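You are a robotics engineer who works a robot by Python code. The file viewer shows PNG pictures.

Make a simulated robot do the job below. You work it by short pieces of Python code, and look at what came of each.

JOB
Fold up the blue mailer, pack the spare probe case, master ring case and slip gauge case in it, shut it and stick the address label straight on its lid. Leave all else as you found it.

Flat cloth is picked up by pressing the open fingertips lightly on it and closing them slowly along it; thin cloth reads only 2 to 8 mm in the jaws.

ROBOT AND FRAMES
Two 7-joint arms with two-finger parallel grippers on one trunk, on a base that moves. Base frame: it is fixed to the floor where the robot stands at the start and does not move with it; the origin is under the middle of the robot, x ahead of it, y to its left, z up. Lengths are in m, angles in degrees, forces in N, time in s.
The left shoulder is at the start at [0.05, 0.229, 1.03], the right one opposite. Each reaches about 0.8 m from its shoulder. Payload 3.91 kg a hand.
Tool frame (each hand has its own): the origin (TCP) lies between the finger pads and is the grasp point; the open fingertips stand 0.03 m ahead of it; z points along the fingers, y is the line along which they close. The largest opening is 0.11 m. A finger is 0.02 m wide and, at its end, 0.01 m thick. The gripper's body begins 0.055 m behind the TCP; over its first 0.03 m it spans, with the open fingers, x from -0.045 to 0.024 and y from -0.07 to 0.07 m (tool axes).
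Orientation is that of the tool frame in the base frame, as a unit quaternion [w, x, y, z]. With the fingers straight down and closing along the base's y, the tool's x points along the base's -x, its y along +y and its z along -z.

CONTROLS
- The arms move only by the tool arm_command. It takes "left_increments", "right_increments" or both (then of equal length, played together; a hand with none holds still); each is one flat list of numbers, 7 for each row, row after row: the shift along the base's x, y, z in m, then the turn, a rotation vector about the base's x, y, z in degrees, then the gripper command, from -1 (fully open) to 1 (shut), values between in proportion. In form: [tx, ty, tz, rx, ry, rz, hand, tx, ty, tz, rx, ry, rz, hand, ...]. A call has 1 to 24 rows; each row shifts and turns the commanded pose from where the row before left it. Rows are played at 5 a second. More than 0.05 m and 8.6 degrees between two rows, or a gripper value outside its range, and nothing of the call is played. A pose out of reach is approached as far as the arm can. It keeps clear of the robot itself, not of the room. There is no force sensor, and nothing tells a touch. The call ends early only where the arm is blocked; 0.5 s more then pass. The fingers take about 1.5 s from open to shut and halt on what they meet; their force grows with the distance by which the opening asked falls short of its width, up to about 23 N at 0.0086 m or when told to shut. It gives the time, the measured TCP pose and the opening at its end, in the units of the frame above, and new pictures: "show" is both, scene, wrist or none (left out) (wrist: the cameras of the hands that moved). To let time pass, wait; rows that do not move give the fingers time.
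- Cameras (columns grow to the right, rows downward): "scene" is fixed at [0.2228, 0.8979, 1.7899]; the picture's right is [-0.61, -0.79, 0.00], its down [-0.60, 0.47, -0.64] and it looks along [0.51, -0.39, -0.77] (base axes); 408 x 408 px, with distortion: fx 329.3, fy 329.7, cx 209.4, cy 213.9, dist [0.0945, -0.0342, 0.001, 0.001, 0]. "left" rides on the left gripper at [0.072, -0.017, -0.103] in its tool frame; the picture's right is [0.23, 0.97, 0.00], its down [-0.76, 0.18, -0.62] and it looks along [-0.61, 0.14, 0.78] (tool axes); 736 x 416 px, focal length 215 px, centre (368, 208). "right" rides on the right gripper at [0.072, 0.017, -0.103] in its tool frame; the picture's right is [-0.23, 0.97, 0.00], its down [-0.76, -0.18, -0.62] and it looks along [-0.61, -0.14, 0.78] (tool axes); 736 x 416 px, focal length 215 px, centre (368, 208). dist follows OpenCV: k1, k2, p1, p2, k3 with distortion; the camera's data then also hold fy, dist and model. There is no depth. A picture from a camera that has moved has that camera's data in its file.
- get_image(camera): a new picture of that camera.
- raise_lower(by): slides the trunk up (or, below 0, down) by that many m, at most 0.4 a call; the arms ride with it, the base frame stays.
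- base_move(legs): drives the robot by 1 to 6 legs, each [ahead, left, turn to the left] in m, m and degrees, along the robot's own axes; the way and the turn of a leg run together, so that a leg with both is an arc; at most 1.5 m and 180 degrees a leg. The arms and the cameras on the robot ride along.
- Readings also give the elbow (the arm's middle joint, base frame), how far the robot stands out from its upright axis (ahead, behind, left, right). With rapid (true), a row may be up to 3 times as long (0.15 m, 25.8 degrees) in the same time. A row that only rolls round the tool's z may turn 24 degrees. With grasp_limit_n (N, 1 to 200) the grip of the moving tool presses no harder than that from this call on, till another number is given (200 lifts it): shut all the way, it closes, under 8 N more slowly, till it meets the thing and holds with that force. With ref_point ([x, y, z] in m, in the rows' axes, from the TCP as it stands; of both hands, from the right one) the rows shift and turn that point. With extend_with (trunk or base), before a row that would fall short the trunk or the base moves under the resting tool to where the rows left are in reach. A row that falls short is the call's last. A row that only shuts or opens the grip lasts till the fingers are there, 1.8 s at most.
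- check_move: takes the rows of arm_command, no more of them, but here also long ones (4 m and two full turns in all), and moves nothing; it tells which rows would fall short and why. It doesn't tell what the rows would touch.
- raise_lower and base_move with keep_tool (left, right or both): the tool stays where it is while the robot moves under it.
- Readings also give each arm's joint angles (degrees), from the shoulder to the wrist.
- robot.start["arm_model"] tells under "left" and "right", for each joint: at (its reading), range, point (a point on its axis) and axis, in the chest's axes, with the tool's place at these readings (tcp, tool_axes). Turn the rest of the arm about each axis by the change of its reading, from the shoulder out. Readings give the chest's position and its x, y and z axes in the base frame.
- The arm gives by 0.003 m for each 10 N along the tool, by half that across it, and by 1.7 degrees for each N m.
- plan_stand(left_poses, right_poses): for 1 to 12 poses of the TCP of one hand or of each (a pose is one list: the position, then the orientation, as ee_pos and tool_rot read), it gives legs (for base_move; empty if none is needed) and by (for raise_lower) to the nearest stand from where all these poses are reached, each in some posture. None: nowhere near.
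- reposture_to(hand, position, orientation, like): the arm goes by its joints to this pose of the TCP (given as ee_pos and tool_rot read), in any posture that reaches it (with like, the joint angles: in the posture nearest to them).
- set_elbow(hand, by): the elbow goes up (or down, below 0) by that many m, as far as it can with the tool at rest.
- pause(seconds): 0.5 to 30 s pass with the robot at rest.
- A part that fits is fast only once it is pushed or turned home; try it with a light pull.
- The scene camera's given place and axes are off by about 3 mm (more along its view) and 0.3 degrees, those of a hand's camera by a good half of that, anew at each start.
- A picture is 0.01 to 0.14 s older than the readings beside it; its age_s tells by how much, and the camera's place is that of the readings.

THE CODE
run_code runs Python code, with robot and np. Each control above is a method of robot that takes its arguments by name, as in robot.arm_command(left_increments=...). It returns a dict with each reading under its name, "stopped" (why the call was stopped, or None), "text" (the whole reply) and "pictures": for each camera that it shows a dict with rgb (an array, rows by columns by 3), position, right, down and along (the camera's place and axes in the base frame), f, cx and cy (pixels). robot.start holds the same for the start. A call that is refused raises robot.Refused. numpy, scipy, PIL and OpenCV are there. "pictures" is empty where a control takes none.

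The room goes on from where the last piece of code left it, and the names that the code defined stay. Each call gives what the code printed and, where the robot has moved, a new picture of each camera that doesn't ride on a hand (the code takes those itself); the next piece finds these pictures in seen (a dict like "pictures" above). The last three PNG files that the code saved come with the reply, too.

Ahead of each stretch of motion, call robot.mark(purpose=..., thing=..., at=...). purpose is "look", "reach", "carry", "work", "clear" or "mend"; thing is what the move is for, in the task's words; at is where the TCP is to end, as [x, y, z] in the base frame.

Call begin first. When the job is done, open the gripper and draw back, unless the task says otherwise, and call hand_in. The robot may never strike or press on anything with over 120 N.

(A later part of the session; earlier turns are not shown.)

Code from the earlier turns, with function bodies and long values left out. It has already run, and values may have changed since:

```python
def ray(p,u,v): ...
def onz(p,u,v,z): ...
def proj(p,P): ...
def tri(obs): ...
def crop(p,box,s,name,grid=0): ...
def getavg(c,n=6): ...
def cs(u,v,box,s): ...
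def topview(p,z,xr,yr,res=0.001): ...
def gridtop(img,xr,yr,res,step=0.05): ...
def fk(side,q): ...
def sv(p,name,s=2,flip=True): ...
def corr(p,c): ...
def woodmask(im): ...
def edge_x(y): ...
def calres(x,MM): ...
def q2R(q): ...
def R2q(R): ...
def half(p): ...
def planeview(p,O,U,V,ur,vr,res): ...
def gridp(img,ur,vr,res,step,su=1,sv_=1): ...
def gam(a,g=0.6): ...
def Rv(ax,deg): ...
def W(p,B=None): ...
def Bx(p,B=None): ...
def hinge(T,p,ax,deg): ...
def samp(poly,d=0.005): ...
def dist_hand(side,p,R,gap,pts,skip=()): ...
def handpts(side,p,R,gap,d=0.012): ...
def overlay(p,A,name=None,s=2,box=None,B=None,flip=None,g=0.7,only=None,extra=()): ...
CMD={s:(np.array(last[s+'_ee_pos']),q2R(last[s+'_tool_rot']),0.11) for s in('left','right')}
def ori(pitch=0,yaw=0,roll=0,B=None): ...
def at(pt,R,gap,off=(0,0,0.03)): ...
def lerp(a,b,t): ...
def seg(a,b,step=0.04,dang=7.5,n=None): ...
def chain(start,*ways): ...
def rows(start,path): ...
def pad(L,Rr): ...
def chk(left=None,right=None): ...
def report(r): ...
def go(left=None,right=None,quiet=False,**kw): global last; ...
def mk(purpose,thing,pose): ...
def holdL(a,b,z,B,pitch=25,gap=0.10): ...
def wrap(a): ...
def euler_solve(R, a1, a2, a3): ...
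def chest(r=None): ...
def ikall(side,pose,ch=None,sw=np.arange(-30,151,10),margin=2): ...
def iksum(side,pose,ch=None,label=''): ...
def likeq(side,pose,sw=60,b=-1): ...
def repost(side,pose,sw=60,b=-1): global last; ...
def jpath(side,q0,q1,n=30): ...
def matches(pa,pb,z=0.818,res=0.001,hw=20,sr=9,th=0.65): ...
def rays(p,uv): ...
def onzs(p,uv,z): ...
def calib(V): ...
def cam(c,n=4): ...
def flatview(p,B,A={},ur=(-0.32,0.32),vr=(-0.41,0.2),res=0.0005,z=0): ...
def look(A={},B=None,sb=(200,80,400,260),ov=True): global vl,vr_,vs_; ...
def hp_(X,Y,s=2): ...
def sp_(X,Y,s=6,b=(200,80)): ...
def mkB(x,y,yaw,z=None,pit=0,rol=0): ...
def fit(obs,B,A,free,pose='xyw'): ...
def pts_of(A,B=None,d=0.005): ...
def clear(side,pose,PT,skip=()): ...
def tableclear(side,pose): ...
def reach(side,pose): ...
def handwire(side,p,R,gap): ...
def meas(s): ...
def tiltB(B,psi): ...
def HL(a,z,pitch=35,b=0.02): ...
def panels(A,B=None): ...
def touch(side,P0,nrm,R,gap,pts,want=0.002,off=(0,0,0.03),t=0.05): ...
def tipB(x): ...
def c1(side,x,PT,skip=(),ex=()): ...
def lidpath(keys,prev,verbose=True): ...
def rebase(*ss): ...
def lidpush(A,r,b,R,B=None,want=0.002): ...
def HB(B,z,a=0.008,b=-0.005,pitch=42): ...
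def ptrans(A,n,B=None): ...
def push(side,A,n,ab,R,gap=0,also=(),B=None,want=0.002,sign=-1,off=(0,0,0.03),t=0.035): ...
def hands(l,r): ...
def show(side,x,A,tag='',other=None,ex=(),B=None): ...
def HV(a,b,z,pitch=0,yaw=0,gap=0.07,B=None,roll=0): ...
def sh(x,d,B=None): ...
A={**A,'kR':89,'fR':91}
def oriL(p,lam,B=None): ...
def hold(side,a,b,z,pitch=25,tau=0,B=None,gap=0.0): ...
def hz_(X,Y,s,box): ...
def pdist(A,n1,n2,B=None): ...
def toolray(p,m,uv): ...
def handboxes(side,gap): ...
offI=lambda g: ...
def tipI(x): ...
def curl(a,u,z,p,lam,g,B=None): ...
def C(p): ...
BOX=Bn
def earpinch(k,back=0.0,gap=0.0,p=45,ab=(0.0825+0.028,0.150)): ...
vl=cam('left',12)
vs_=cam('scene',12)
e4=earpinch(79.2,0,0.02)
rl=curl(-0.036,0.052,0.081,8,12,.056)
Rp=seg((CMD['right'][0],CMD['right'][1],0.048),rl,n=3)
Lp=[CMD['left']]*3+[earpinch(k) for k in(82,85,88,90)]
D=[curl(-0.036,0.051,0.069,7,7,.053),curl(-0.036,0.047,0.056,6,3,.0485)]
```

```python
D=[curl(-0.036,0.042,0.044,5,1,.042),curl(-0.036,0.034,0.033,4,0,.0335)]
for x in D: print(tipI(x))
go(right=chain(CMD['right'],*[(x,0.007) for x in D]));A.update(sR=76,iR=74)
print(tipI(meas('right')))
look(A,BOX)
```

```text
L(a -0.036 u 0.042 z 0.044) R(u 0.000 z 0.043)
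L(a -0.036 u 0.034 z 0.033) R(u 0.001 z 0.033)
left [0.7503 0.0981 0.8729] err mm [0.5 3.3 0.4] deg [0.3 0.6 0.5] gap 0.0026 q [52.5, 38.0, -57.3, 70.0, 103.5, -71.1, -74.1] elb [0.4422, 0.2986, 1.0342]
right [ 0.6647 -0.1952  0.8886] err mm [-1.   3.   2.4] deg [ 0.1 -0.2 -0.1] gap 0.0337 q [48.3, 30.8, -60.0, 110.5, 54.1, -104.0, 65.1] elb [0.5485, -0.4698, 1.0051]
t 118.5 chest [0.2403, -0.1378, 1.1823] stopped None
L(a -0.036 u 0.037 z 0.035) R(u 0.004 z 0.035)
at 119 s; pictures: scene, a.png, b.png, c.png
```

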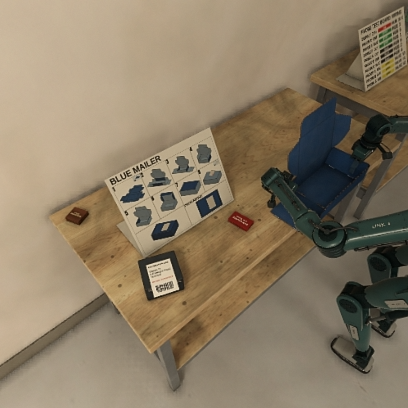

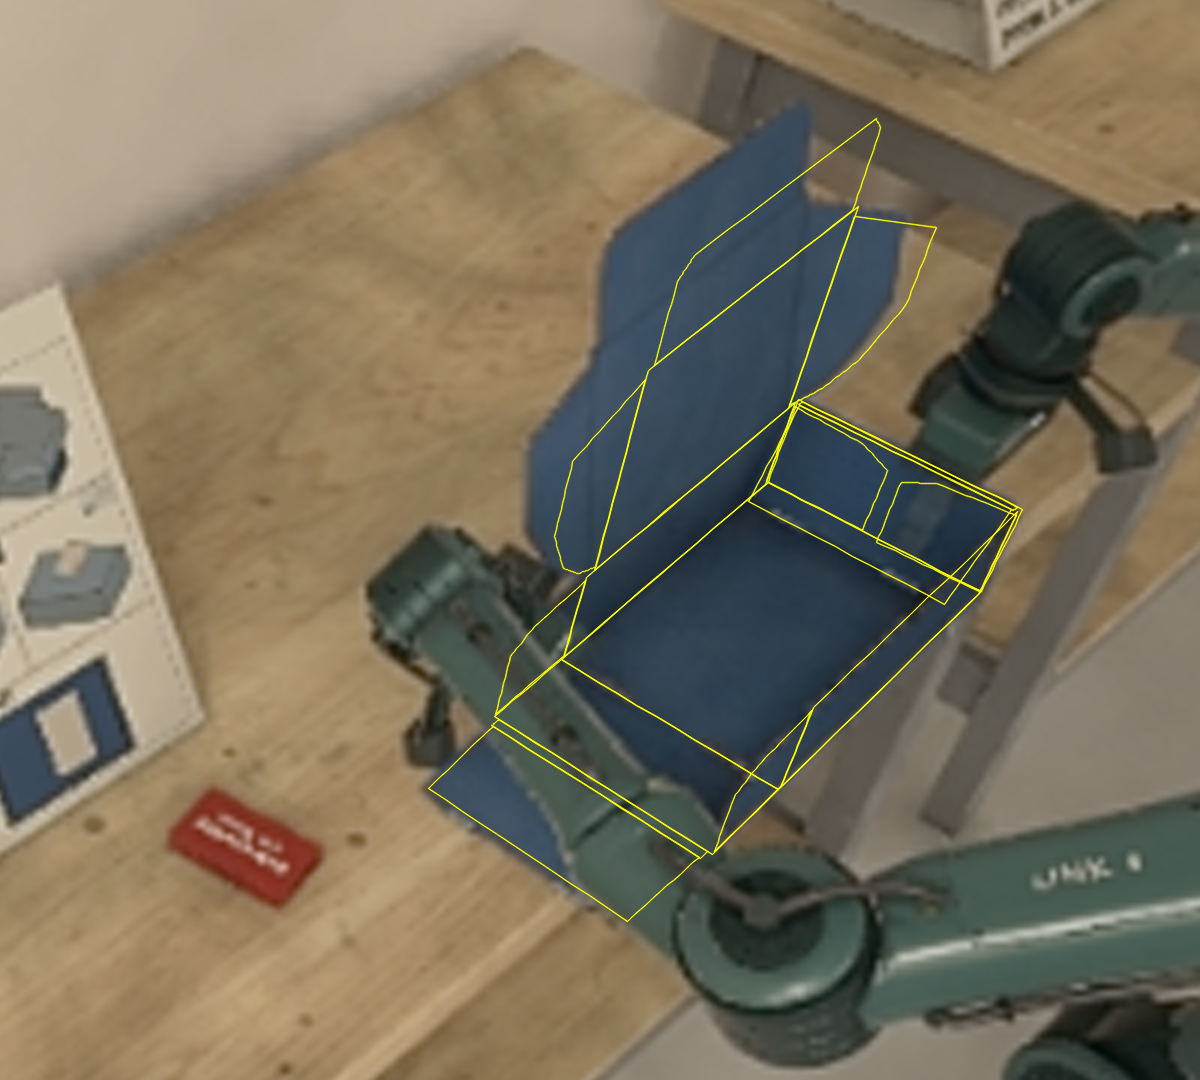

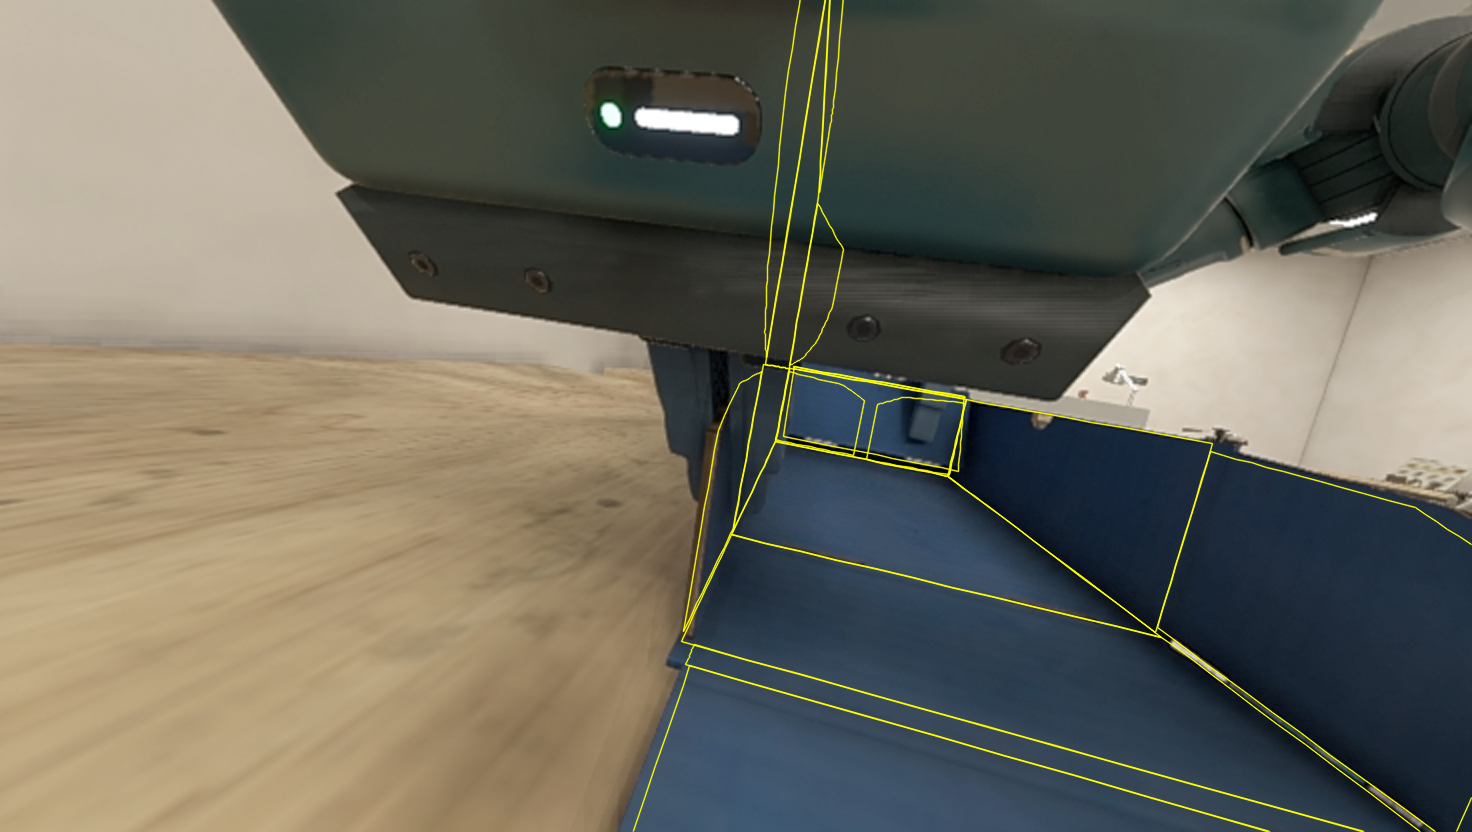

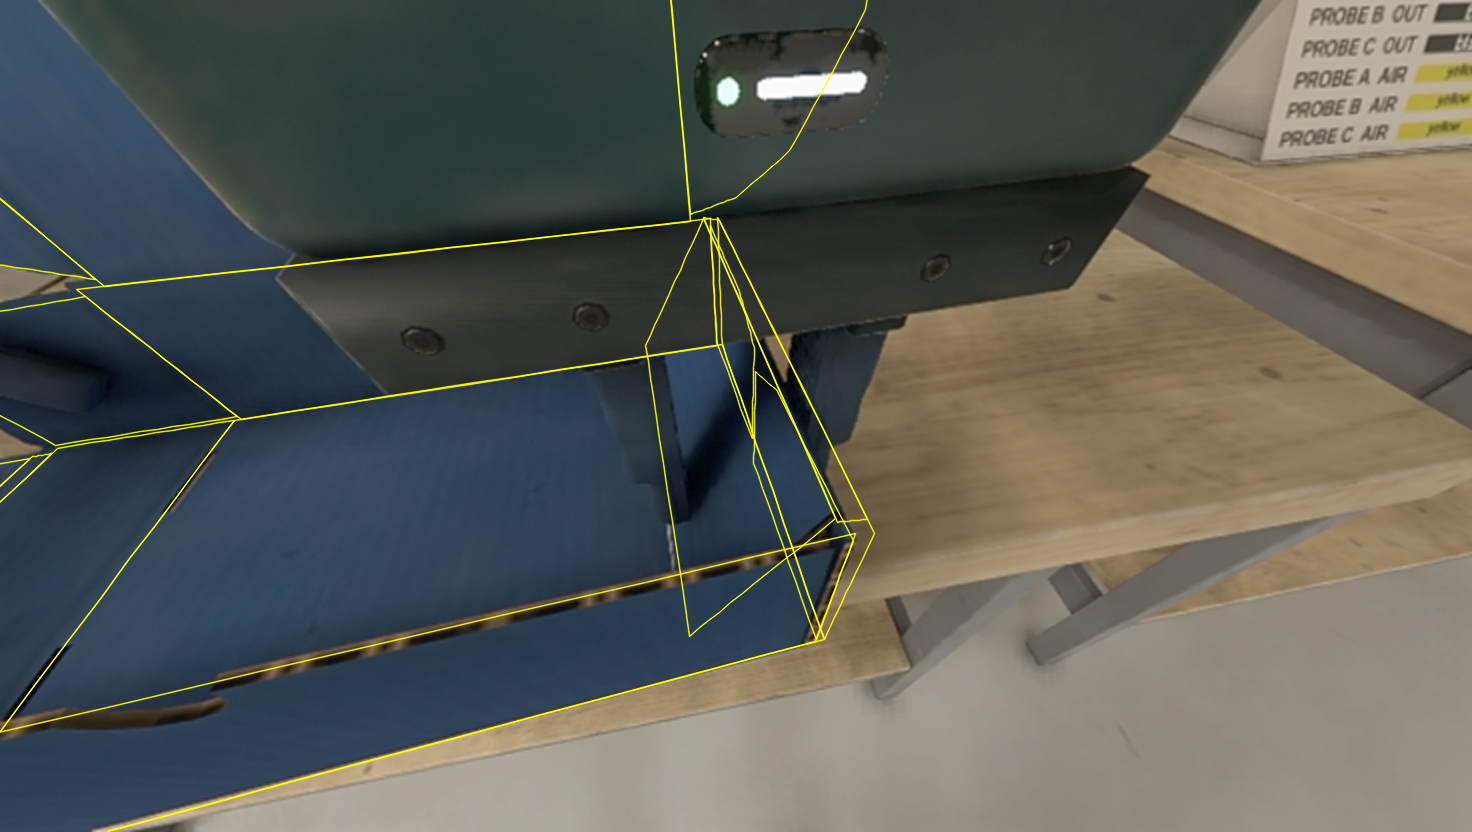

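```python
vs_=cam('scene',12)
overlay(vs_,None,'a.png',11,(275,90,385,195),g=0.5)
overlay(vl,None,'b.png',7,(230,80,420,260),flip=2,g=0.45)
overlay(vr_,None,'c.png',4,(280,30,736,330),flip=2,g=0.5)
```

```text
at 119 s; pictures: a.png, b.png, c.png
```

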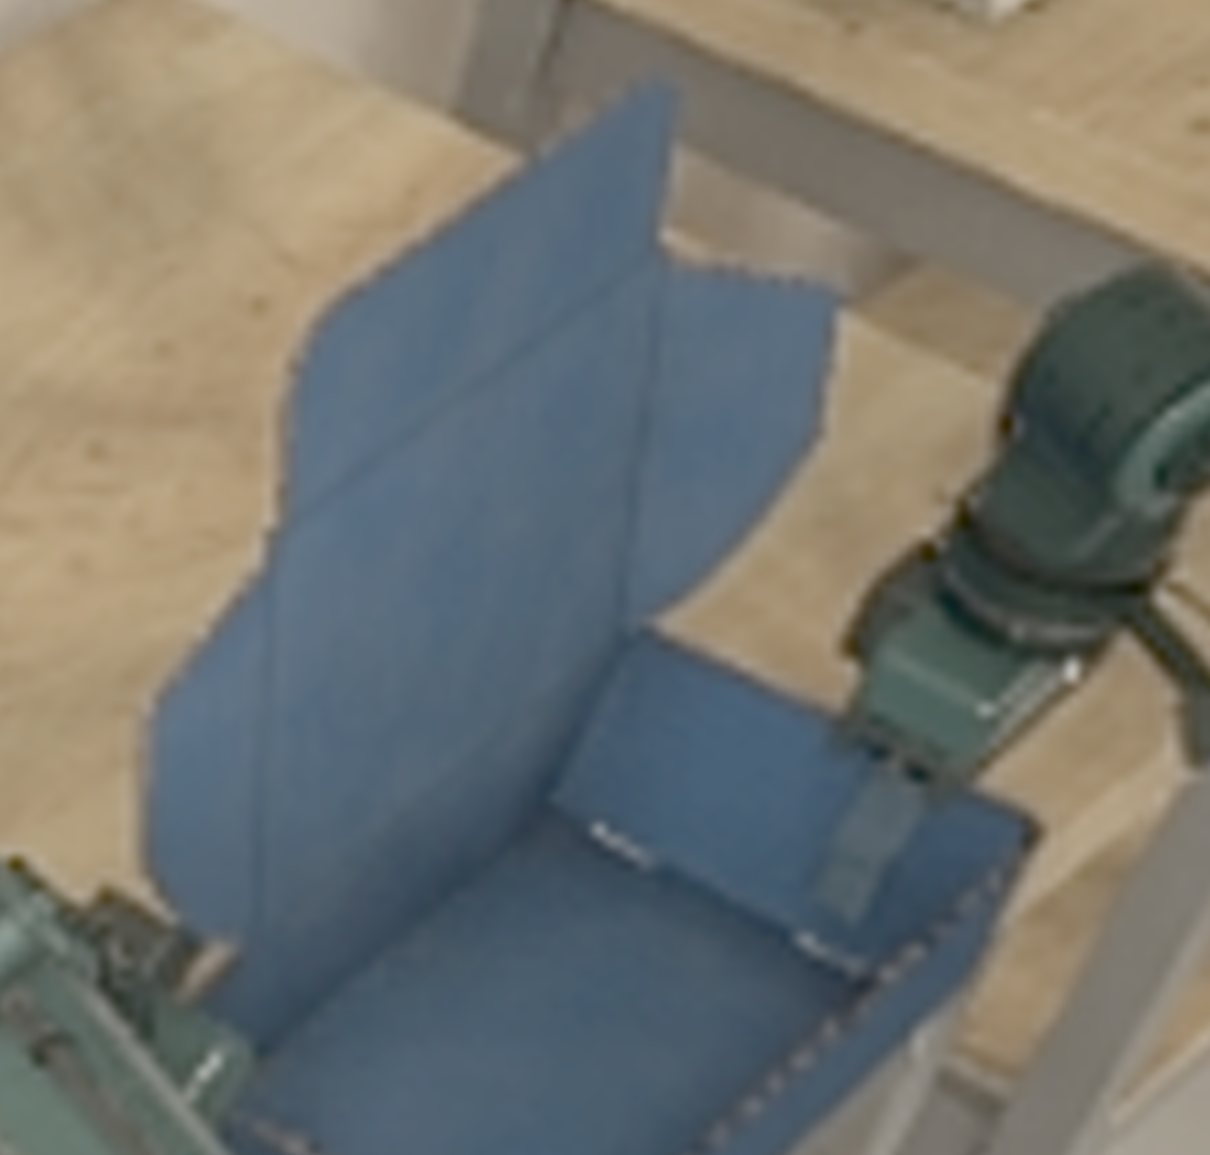

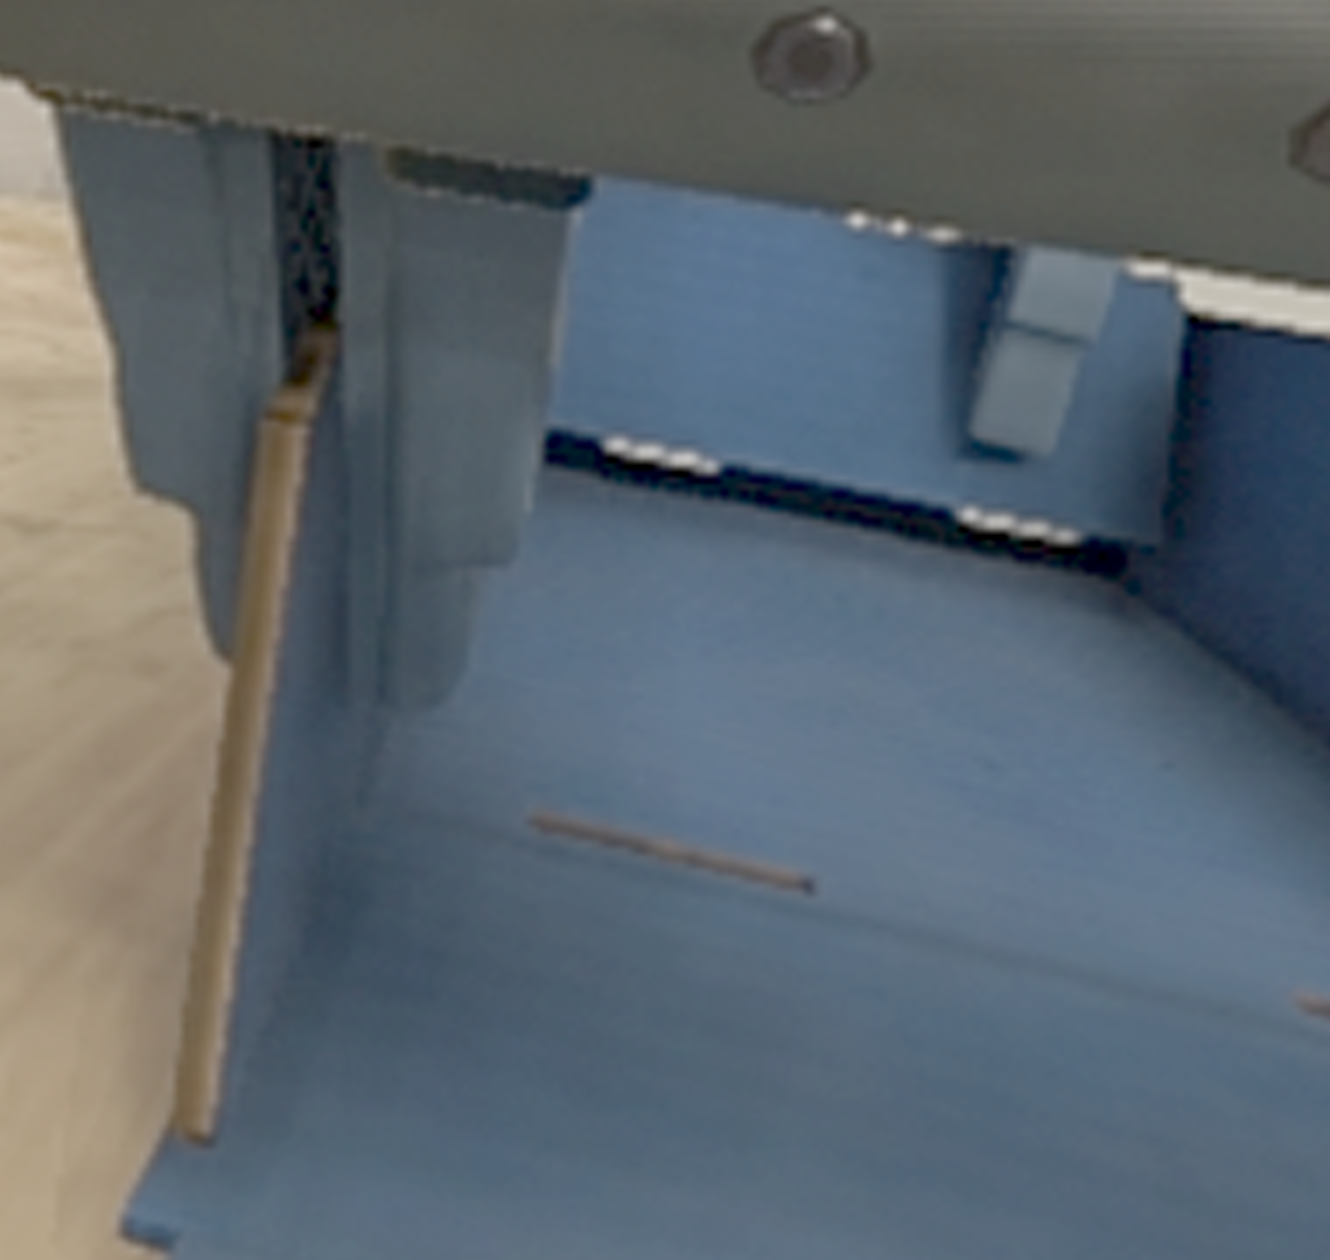

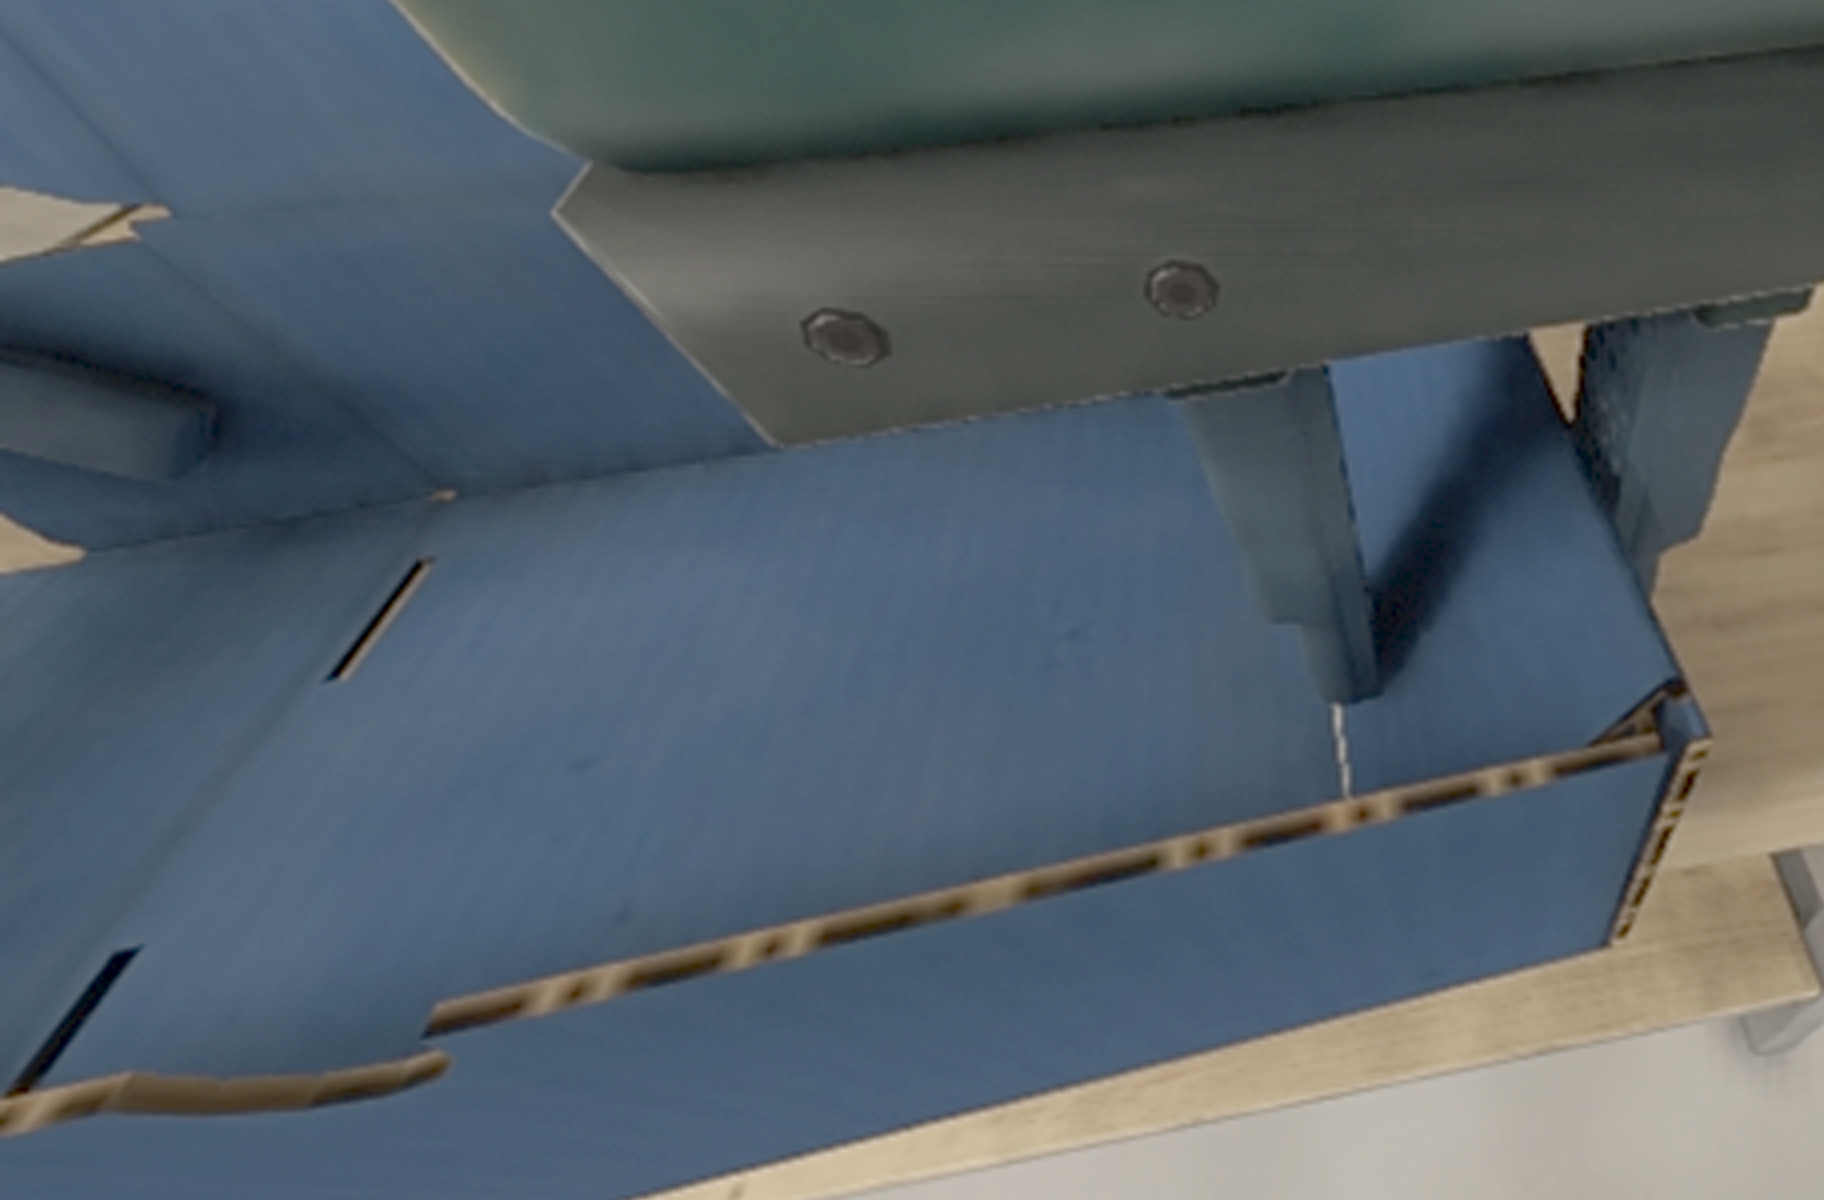

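```python
hl=(230,80,420,260);hr=(280,30,736,330);sb=(275,90)
obs=[(vl,'iR',0,hz_(1178,290,7,hl)),(vl,'iR',3,hz_(1160,548,7,hl)),(vl,'iR',(2,3),hz_(800,480,7,hl)),(vl,'base',(0,3),hz_(1300,722,7,hl)),
 (vr_,'iR',0,hz_(1678,688,4,hr)),(vr_,'oR',3,hz_(1700,745,4,hr)),(vr_,'base',0,hz_(1622,938,4,hr)),(vr_,'base',(0,3),hz_(650,1192,4,hr)),(vr_,'base',2,hz_(425,497,4,hr)),(vr_,'k',2,hz_(130,222,4,hr)),
 (vs_,'iR',2,sp_(555,797,11,sb)),(vs_,'iR',1,sp_(640,630,11,sb)),(vs_,'iR',0,sp_(1030,822,11,sb)),(vs_,'dR',4,sp_(840,295,11,sb)),(vs_,'lid',2,sp_(280,525,11,sb))]
Bn,An=fit(obs,BOX,{**A,'sR':30,'iR':115,'lid':-10},['oR','k','sR','iR','lid'])
overlay(vs_,An,'a.png',11,(275,90,385,195),g=0.5,B=Bn)
overlay(vl,An,'b.png',7,hl,flip=2,g=0.45,B=Bn)
overlay(vr_,An,'c.png',4,hr,flip=2,g=0.5,B=Bn)
```

```text
{'x': 0.6885, 'y': -0.0797, 'w': 6.9487, 'oR': 89.1163, 'k': 87.6341, 'sR': 21.4146, 'iR': 131.8581, 'lid': -6.7119} res [1.8, 2.1, 0.9, 0.3, 2.8, 0.4, 3.8, 2.9, 4.9, 2.1, 0.3, 0.8, 0.8, 1.2, 2.0]
at 119 s; pictures: a.png, b.png, c.png
```

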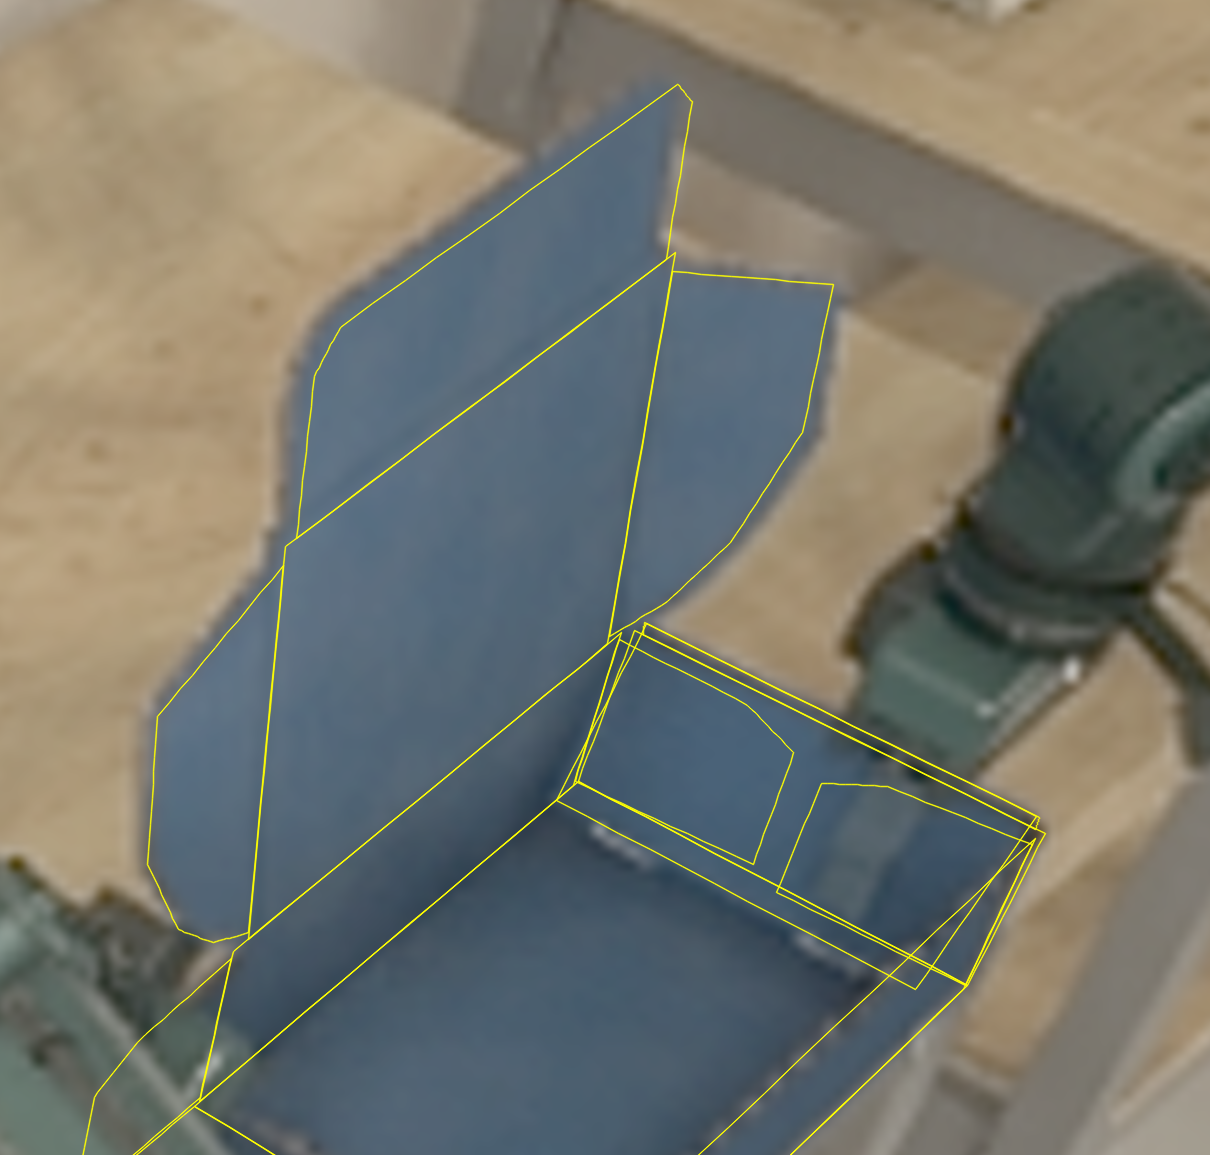

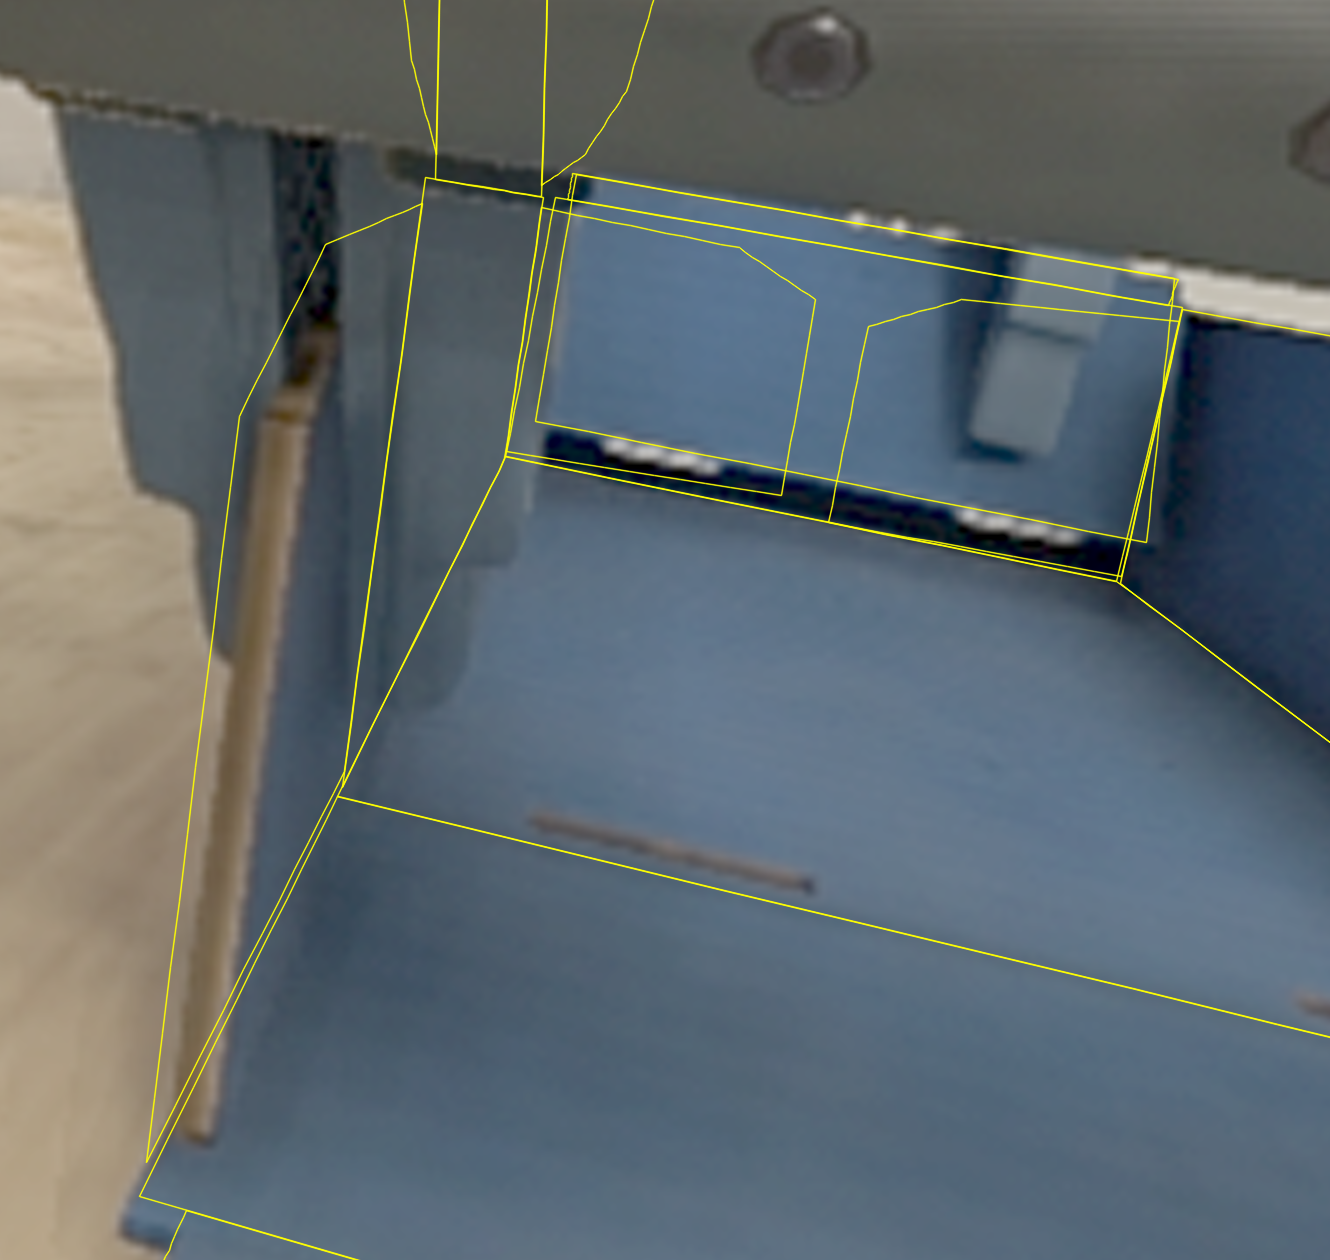

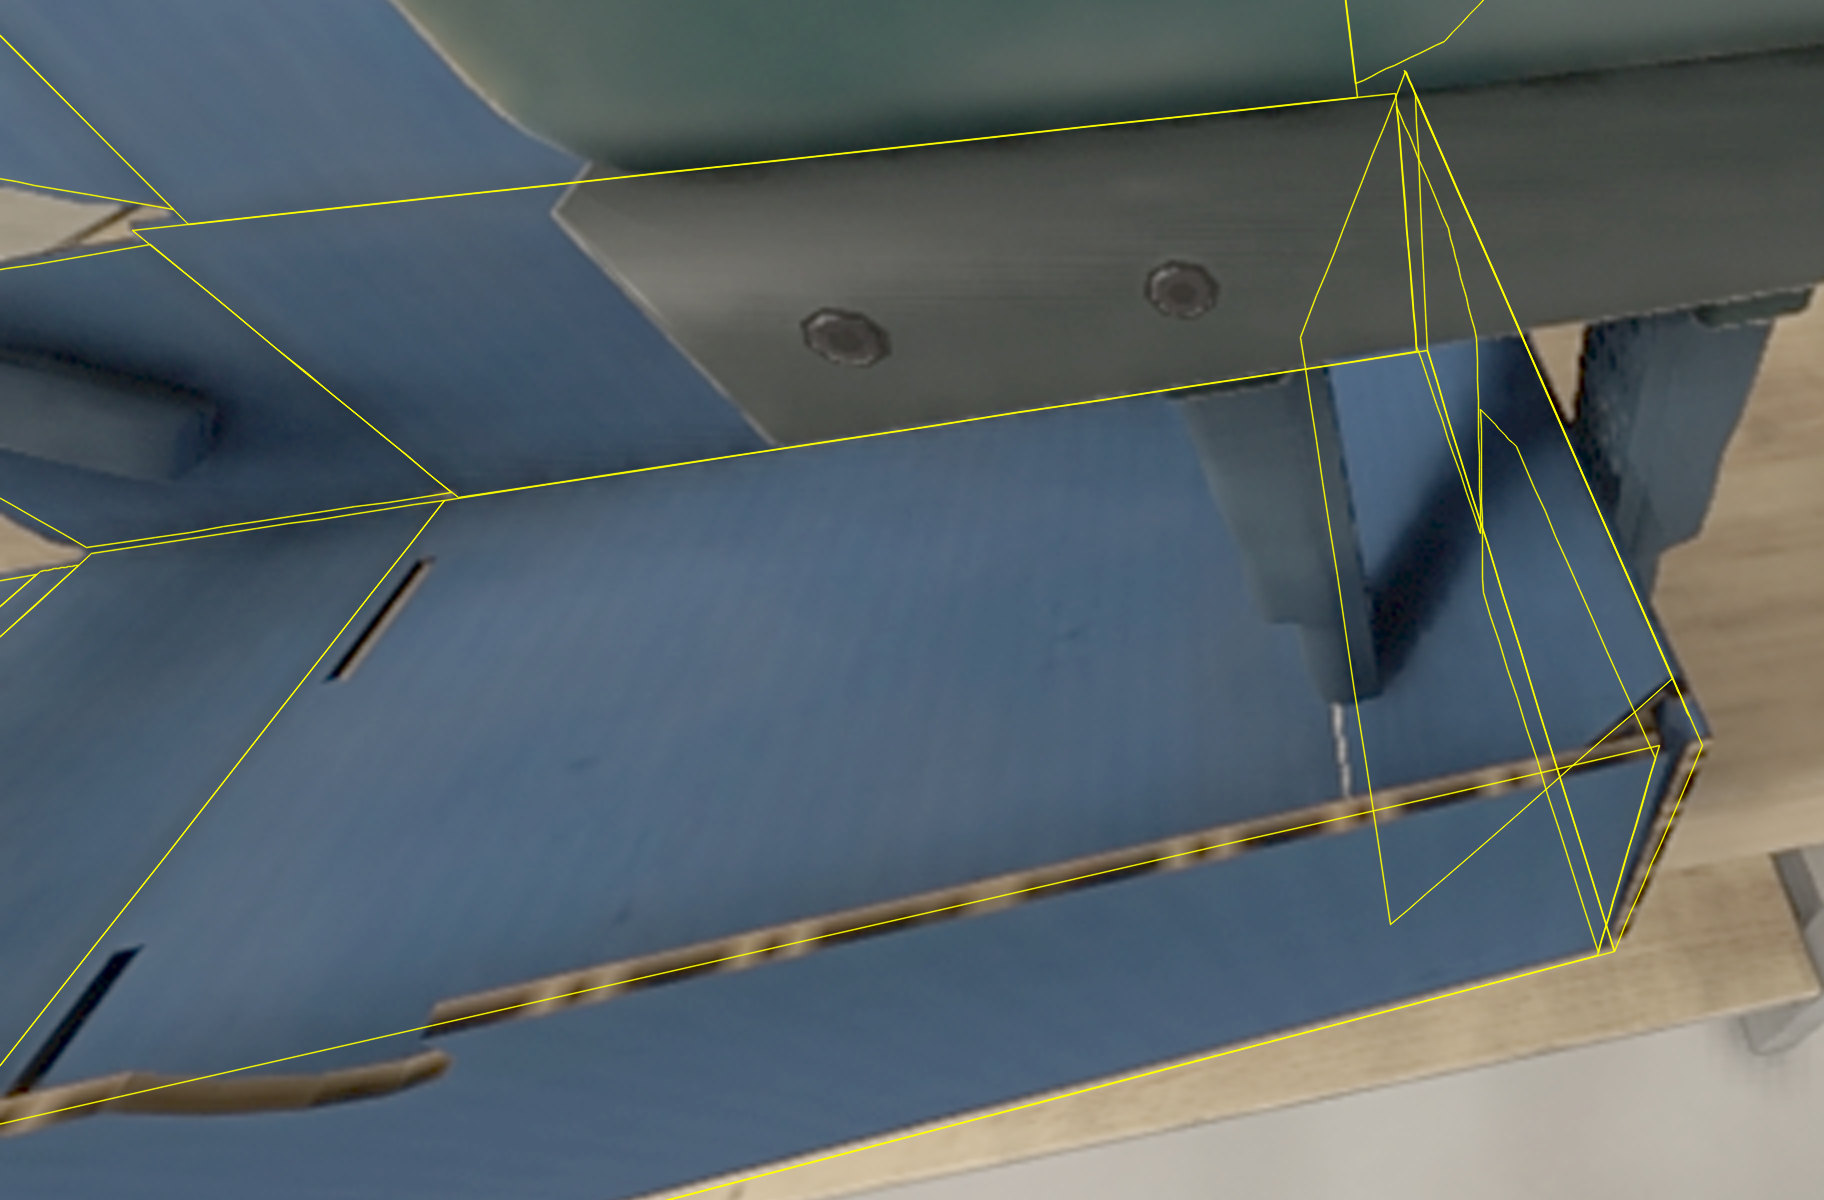

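```python
l_ease=earpinch(87)
Bold=BOX;BOX=Bn;A.update({k:An[k] for k in['oR','k','sR','iR','lid']})
c0=CMD['right']
def rel(c,db,dz,g,da=0): return (c[0]+BOX['R']@[da,db,dz],c[1],g)
D=[rel(c0,-0.003,-0.005,0.0275),rel(c0,-0.006,-0.010,0.0215),rel(c0,-0.0088,-0.014,0.016),rel(c0,-0.0115,-0.017,0.0105),rel(c0,-0.0122,-0.018,0.0),rel(c0,-0.0122,-0.018,0.0)]
mk('work','blue mailer: lock the right side wall',D[-1])
go(left=seg(CMD['left'],l_ease,n=2),right=[c0]+D)
print(tipI(meas('right')))
look({**A,'sR':60,'iR':120},BOX)
```

```text
left [0.7504 0.098  0.8733] err mm [-1.9  2.9  0.9] deg [ 0.3 -0.1  0.3] gap 0.0023 q [53.3, 36.7, -57.5, 67.4, 104.1, -73.1, -73.7] elb [0.4509, 0.2943, 1.0376]
right [ 0.6662 -0.2064  0.8725] err mm [-1.   3.9  4.3] deg [-0.1 -0.4  0. ] gap 0.0088 q [47.4, 33.1, -61.6, 109.8, 53.5, -100.8, 63.7] elb [0.5446, -0.483, 1.005]
t 120.5 chest [0.2388, -0.1379, 1.1829] stopped None
L(a -0.035 u 0.007 z 0.019) R(u -0.002 z 0.019)
at 121 s; pictures: scene, a.png, b.png, c.png
```

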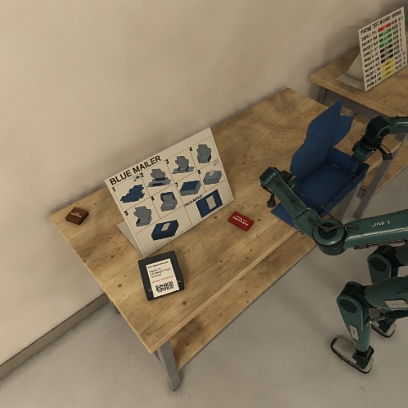

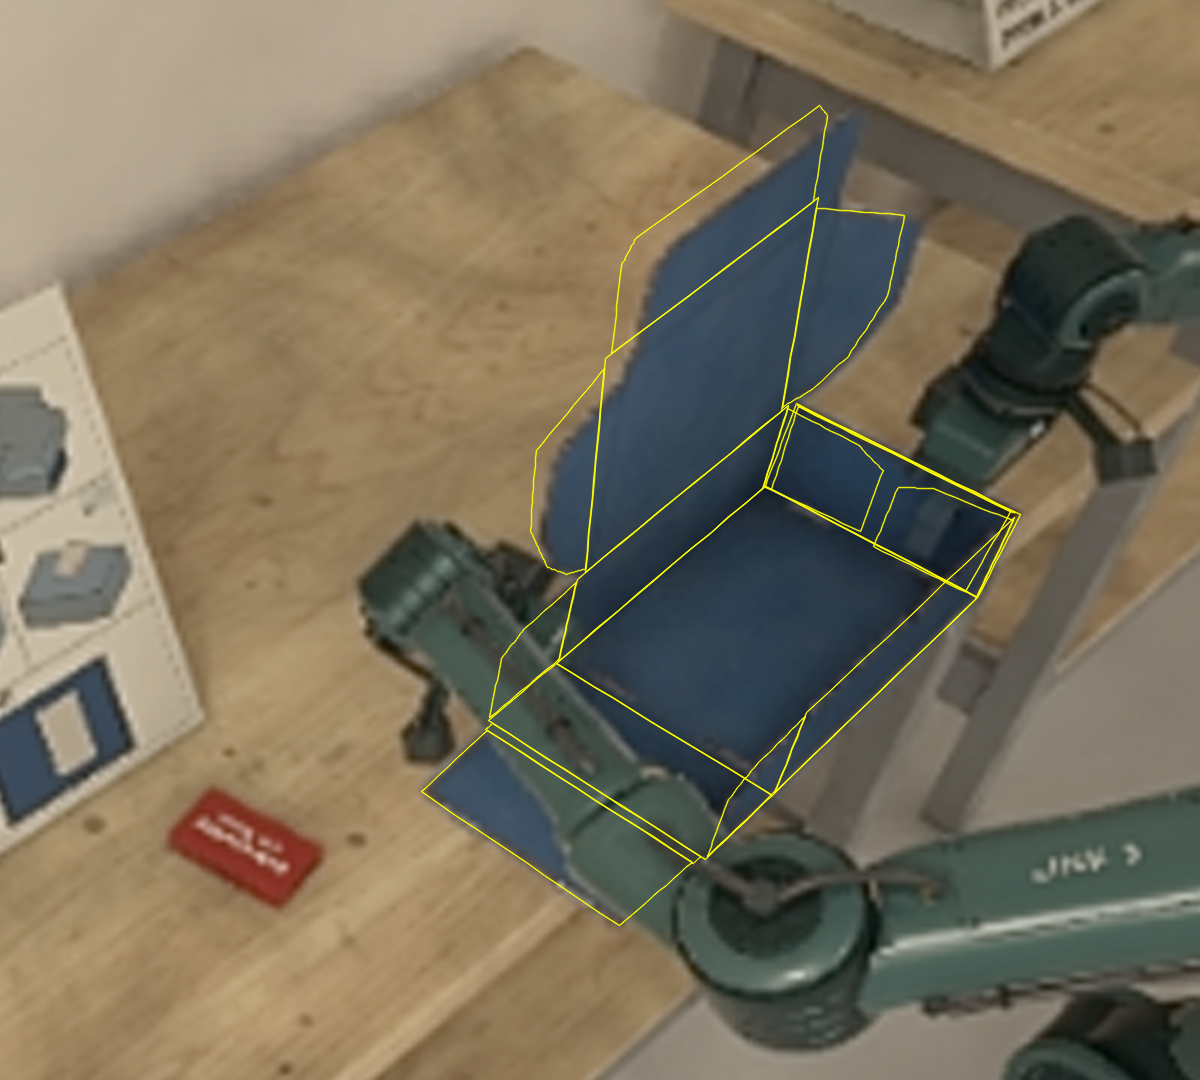

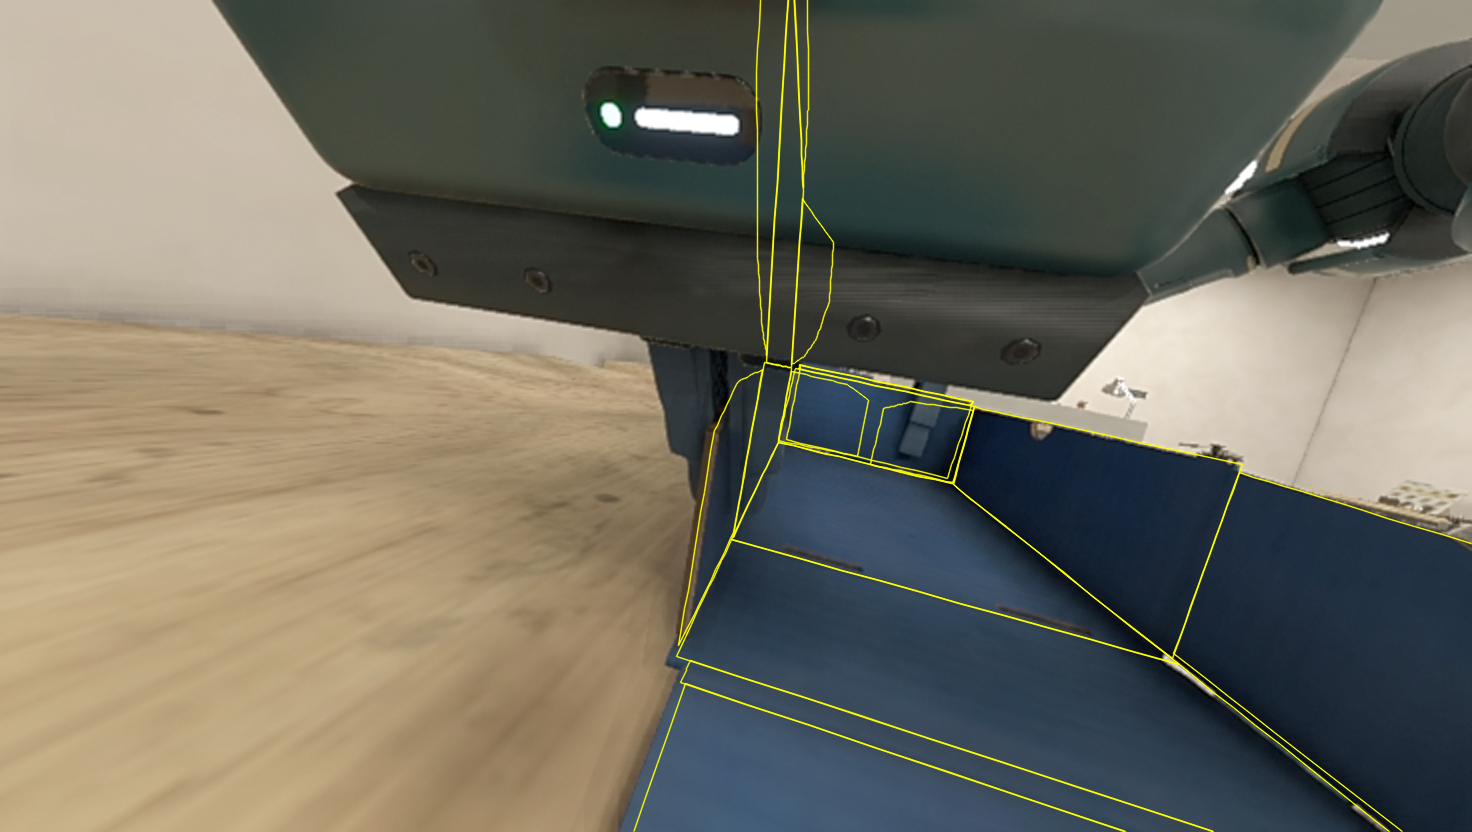

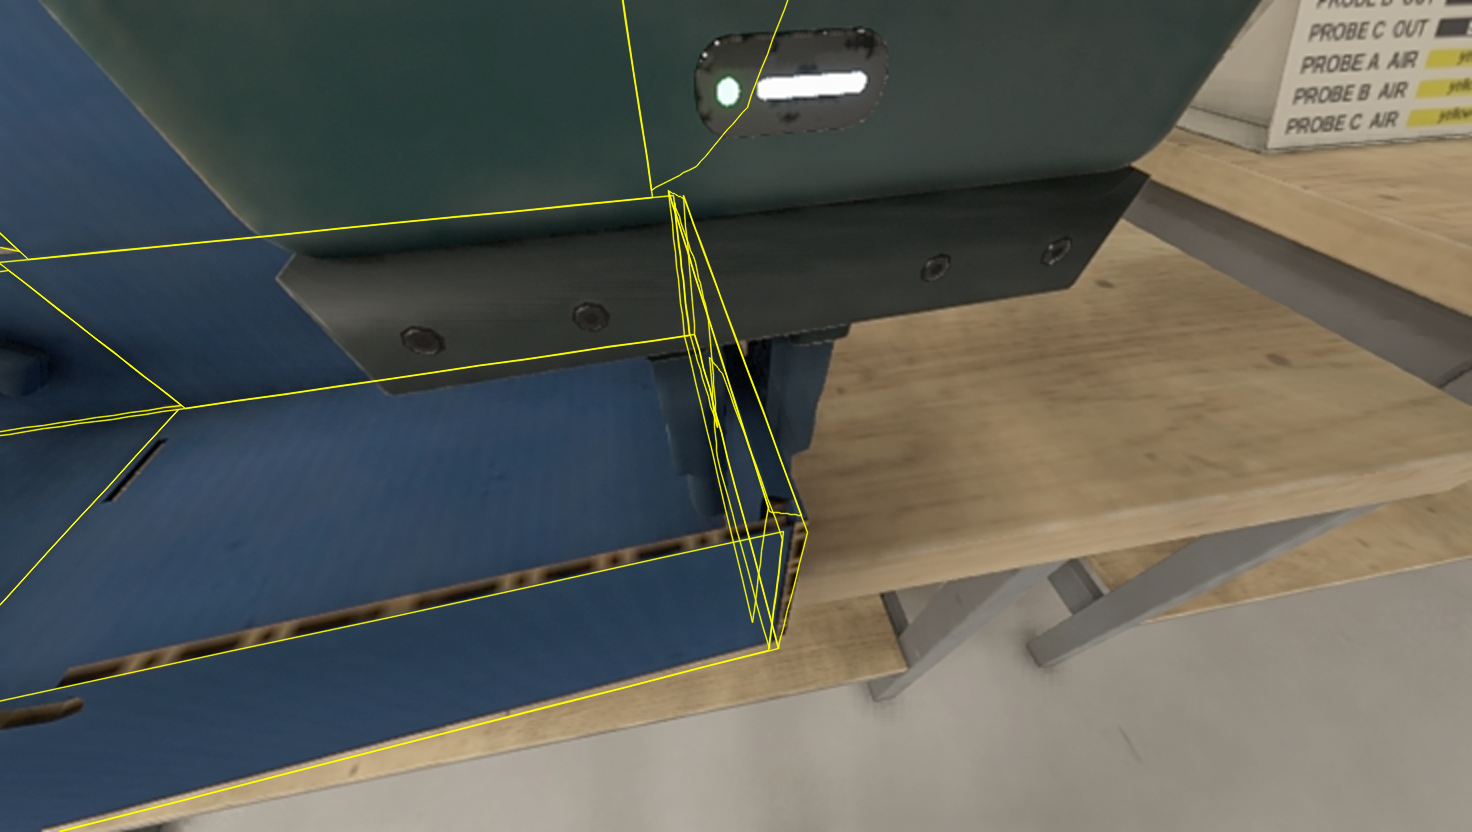

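```python
vs_=cam('scene',12);vl=cam('left',10)
overlay(vs_,None,'a.png',14,(305,130,385,195),g=0.5)
overlay(vl,None,'b.png',11,(235,150,360,245),flip=2,g=0.45)
overlay(vr_,None,'c.png',7,(300,70,440,260),flip=2,g=0.45)
```

```text
at 121 s; pictures: a.png, b.png, c.png
```

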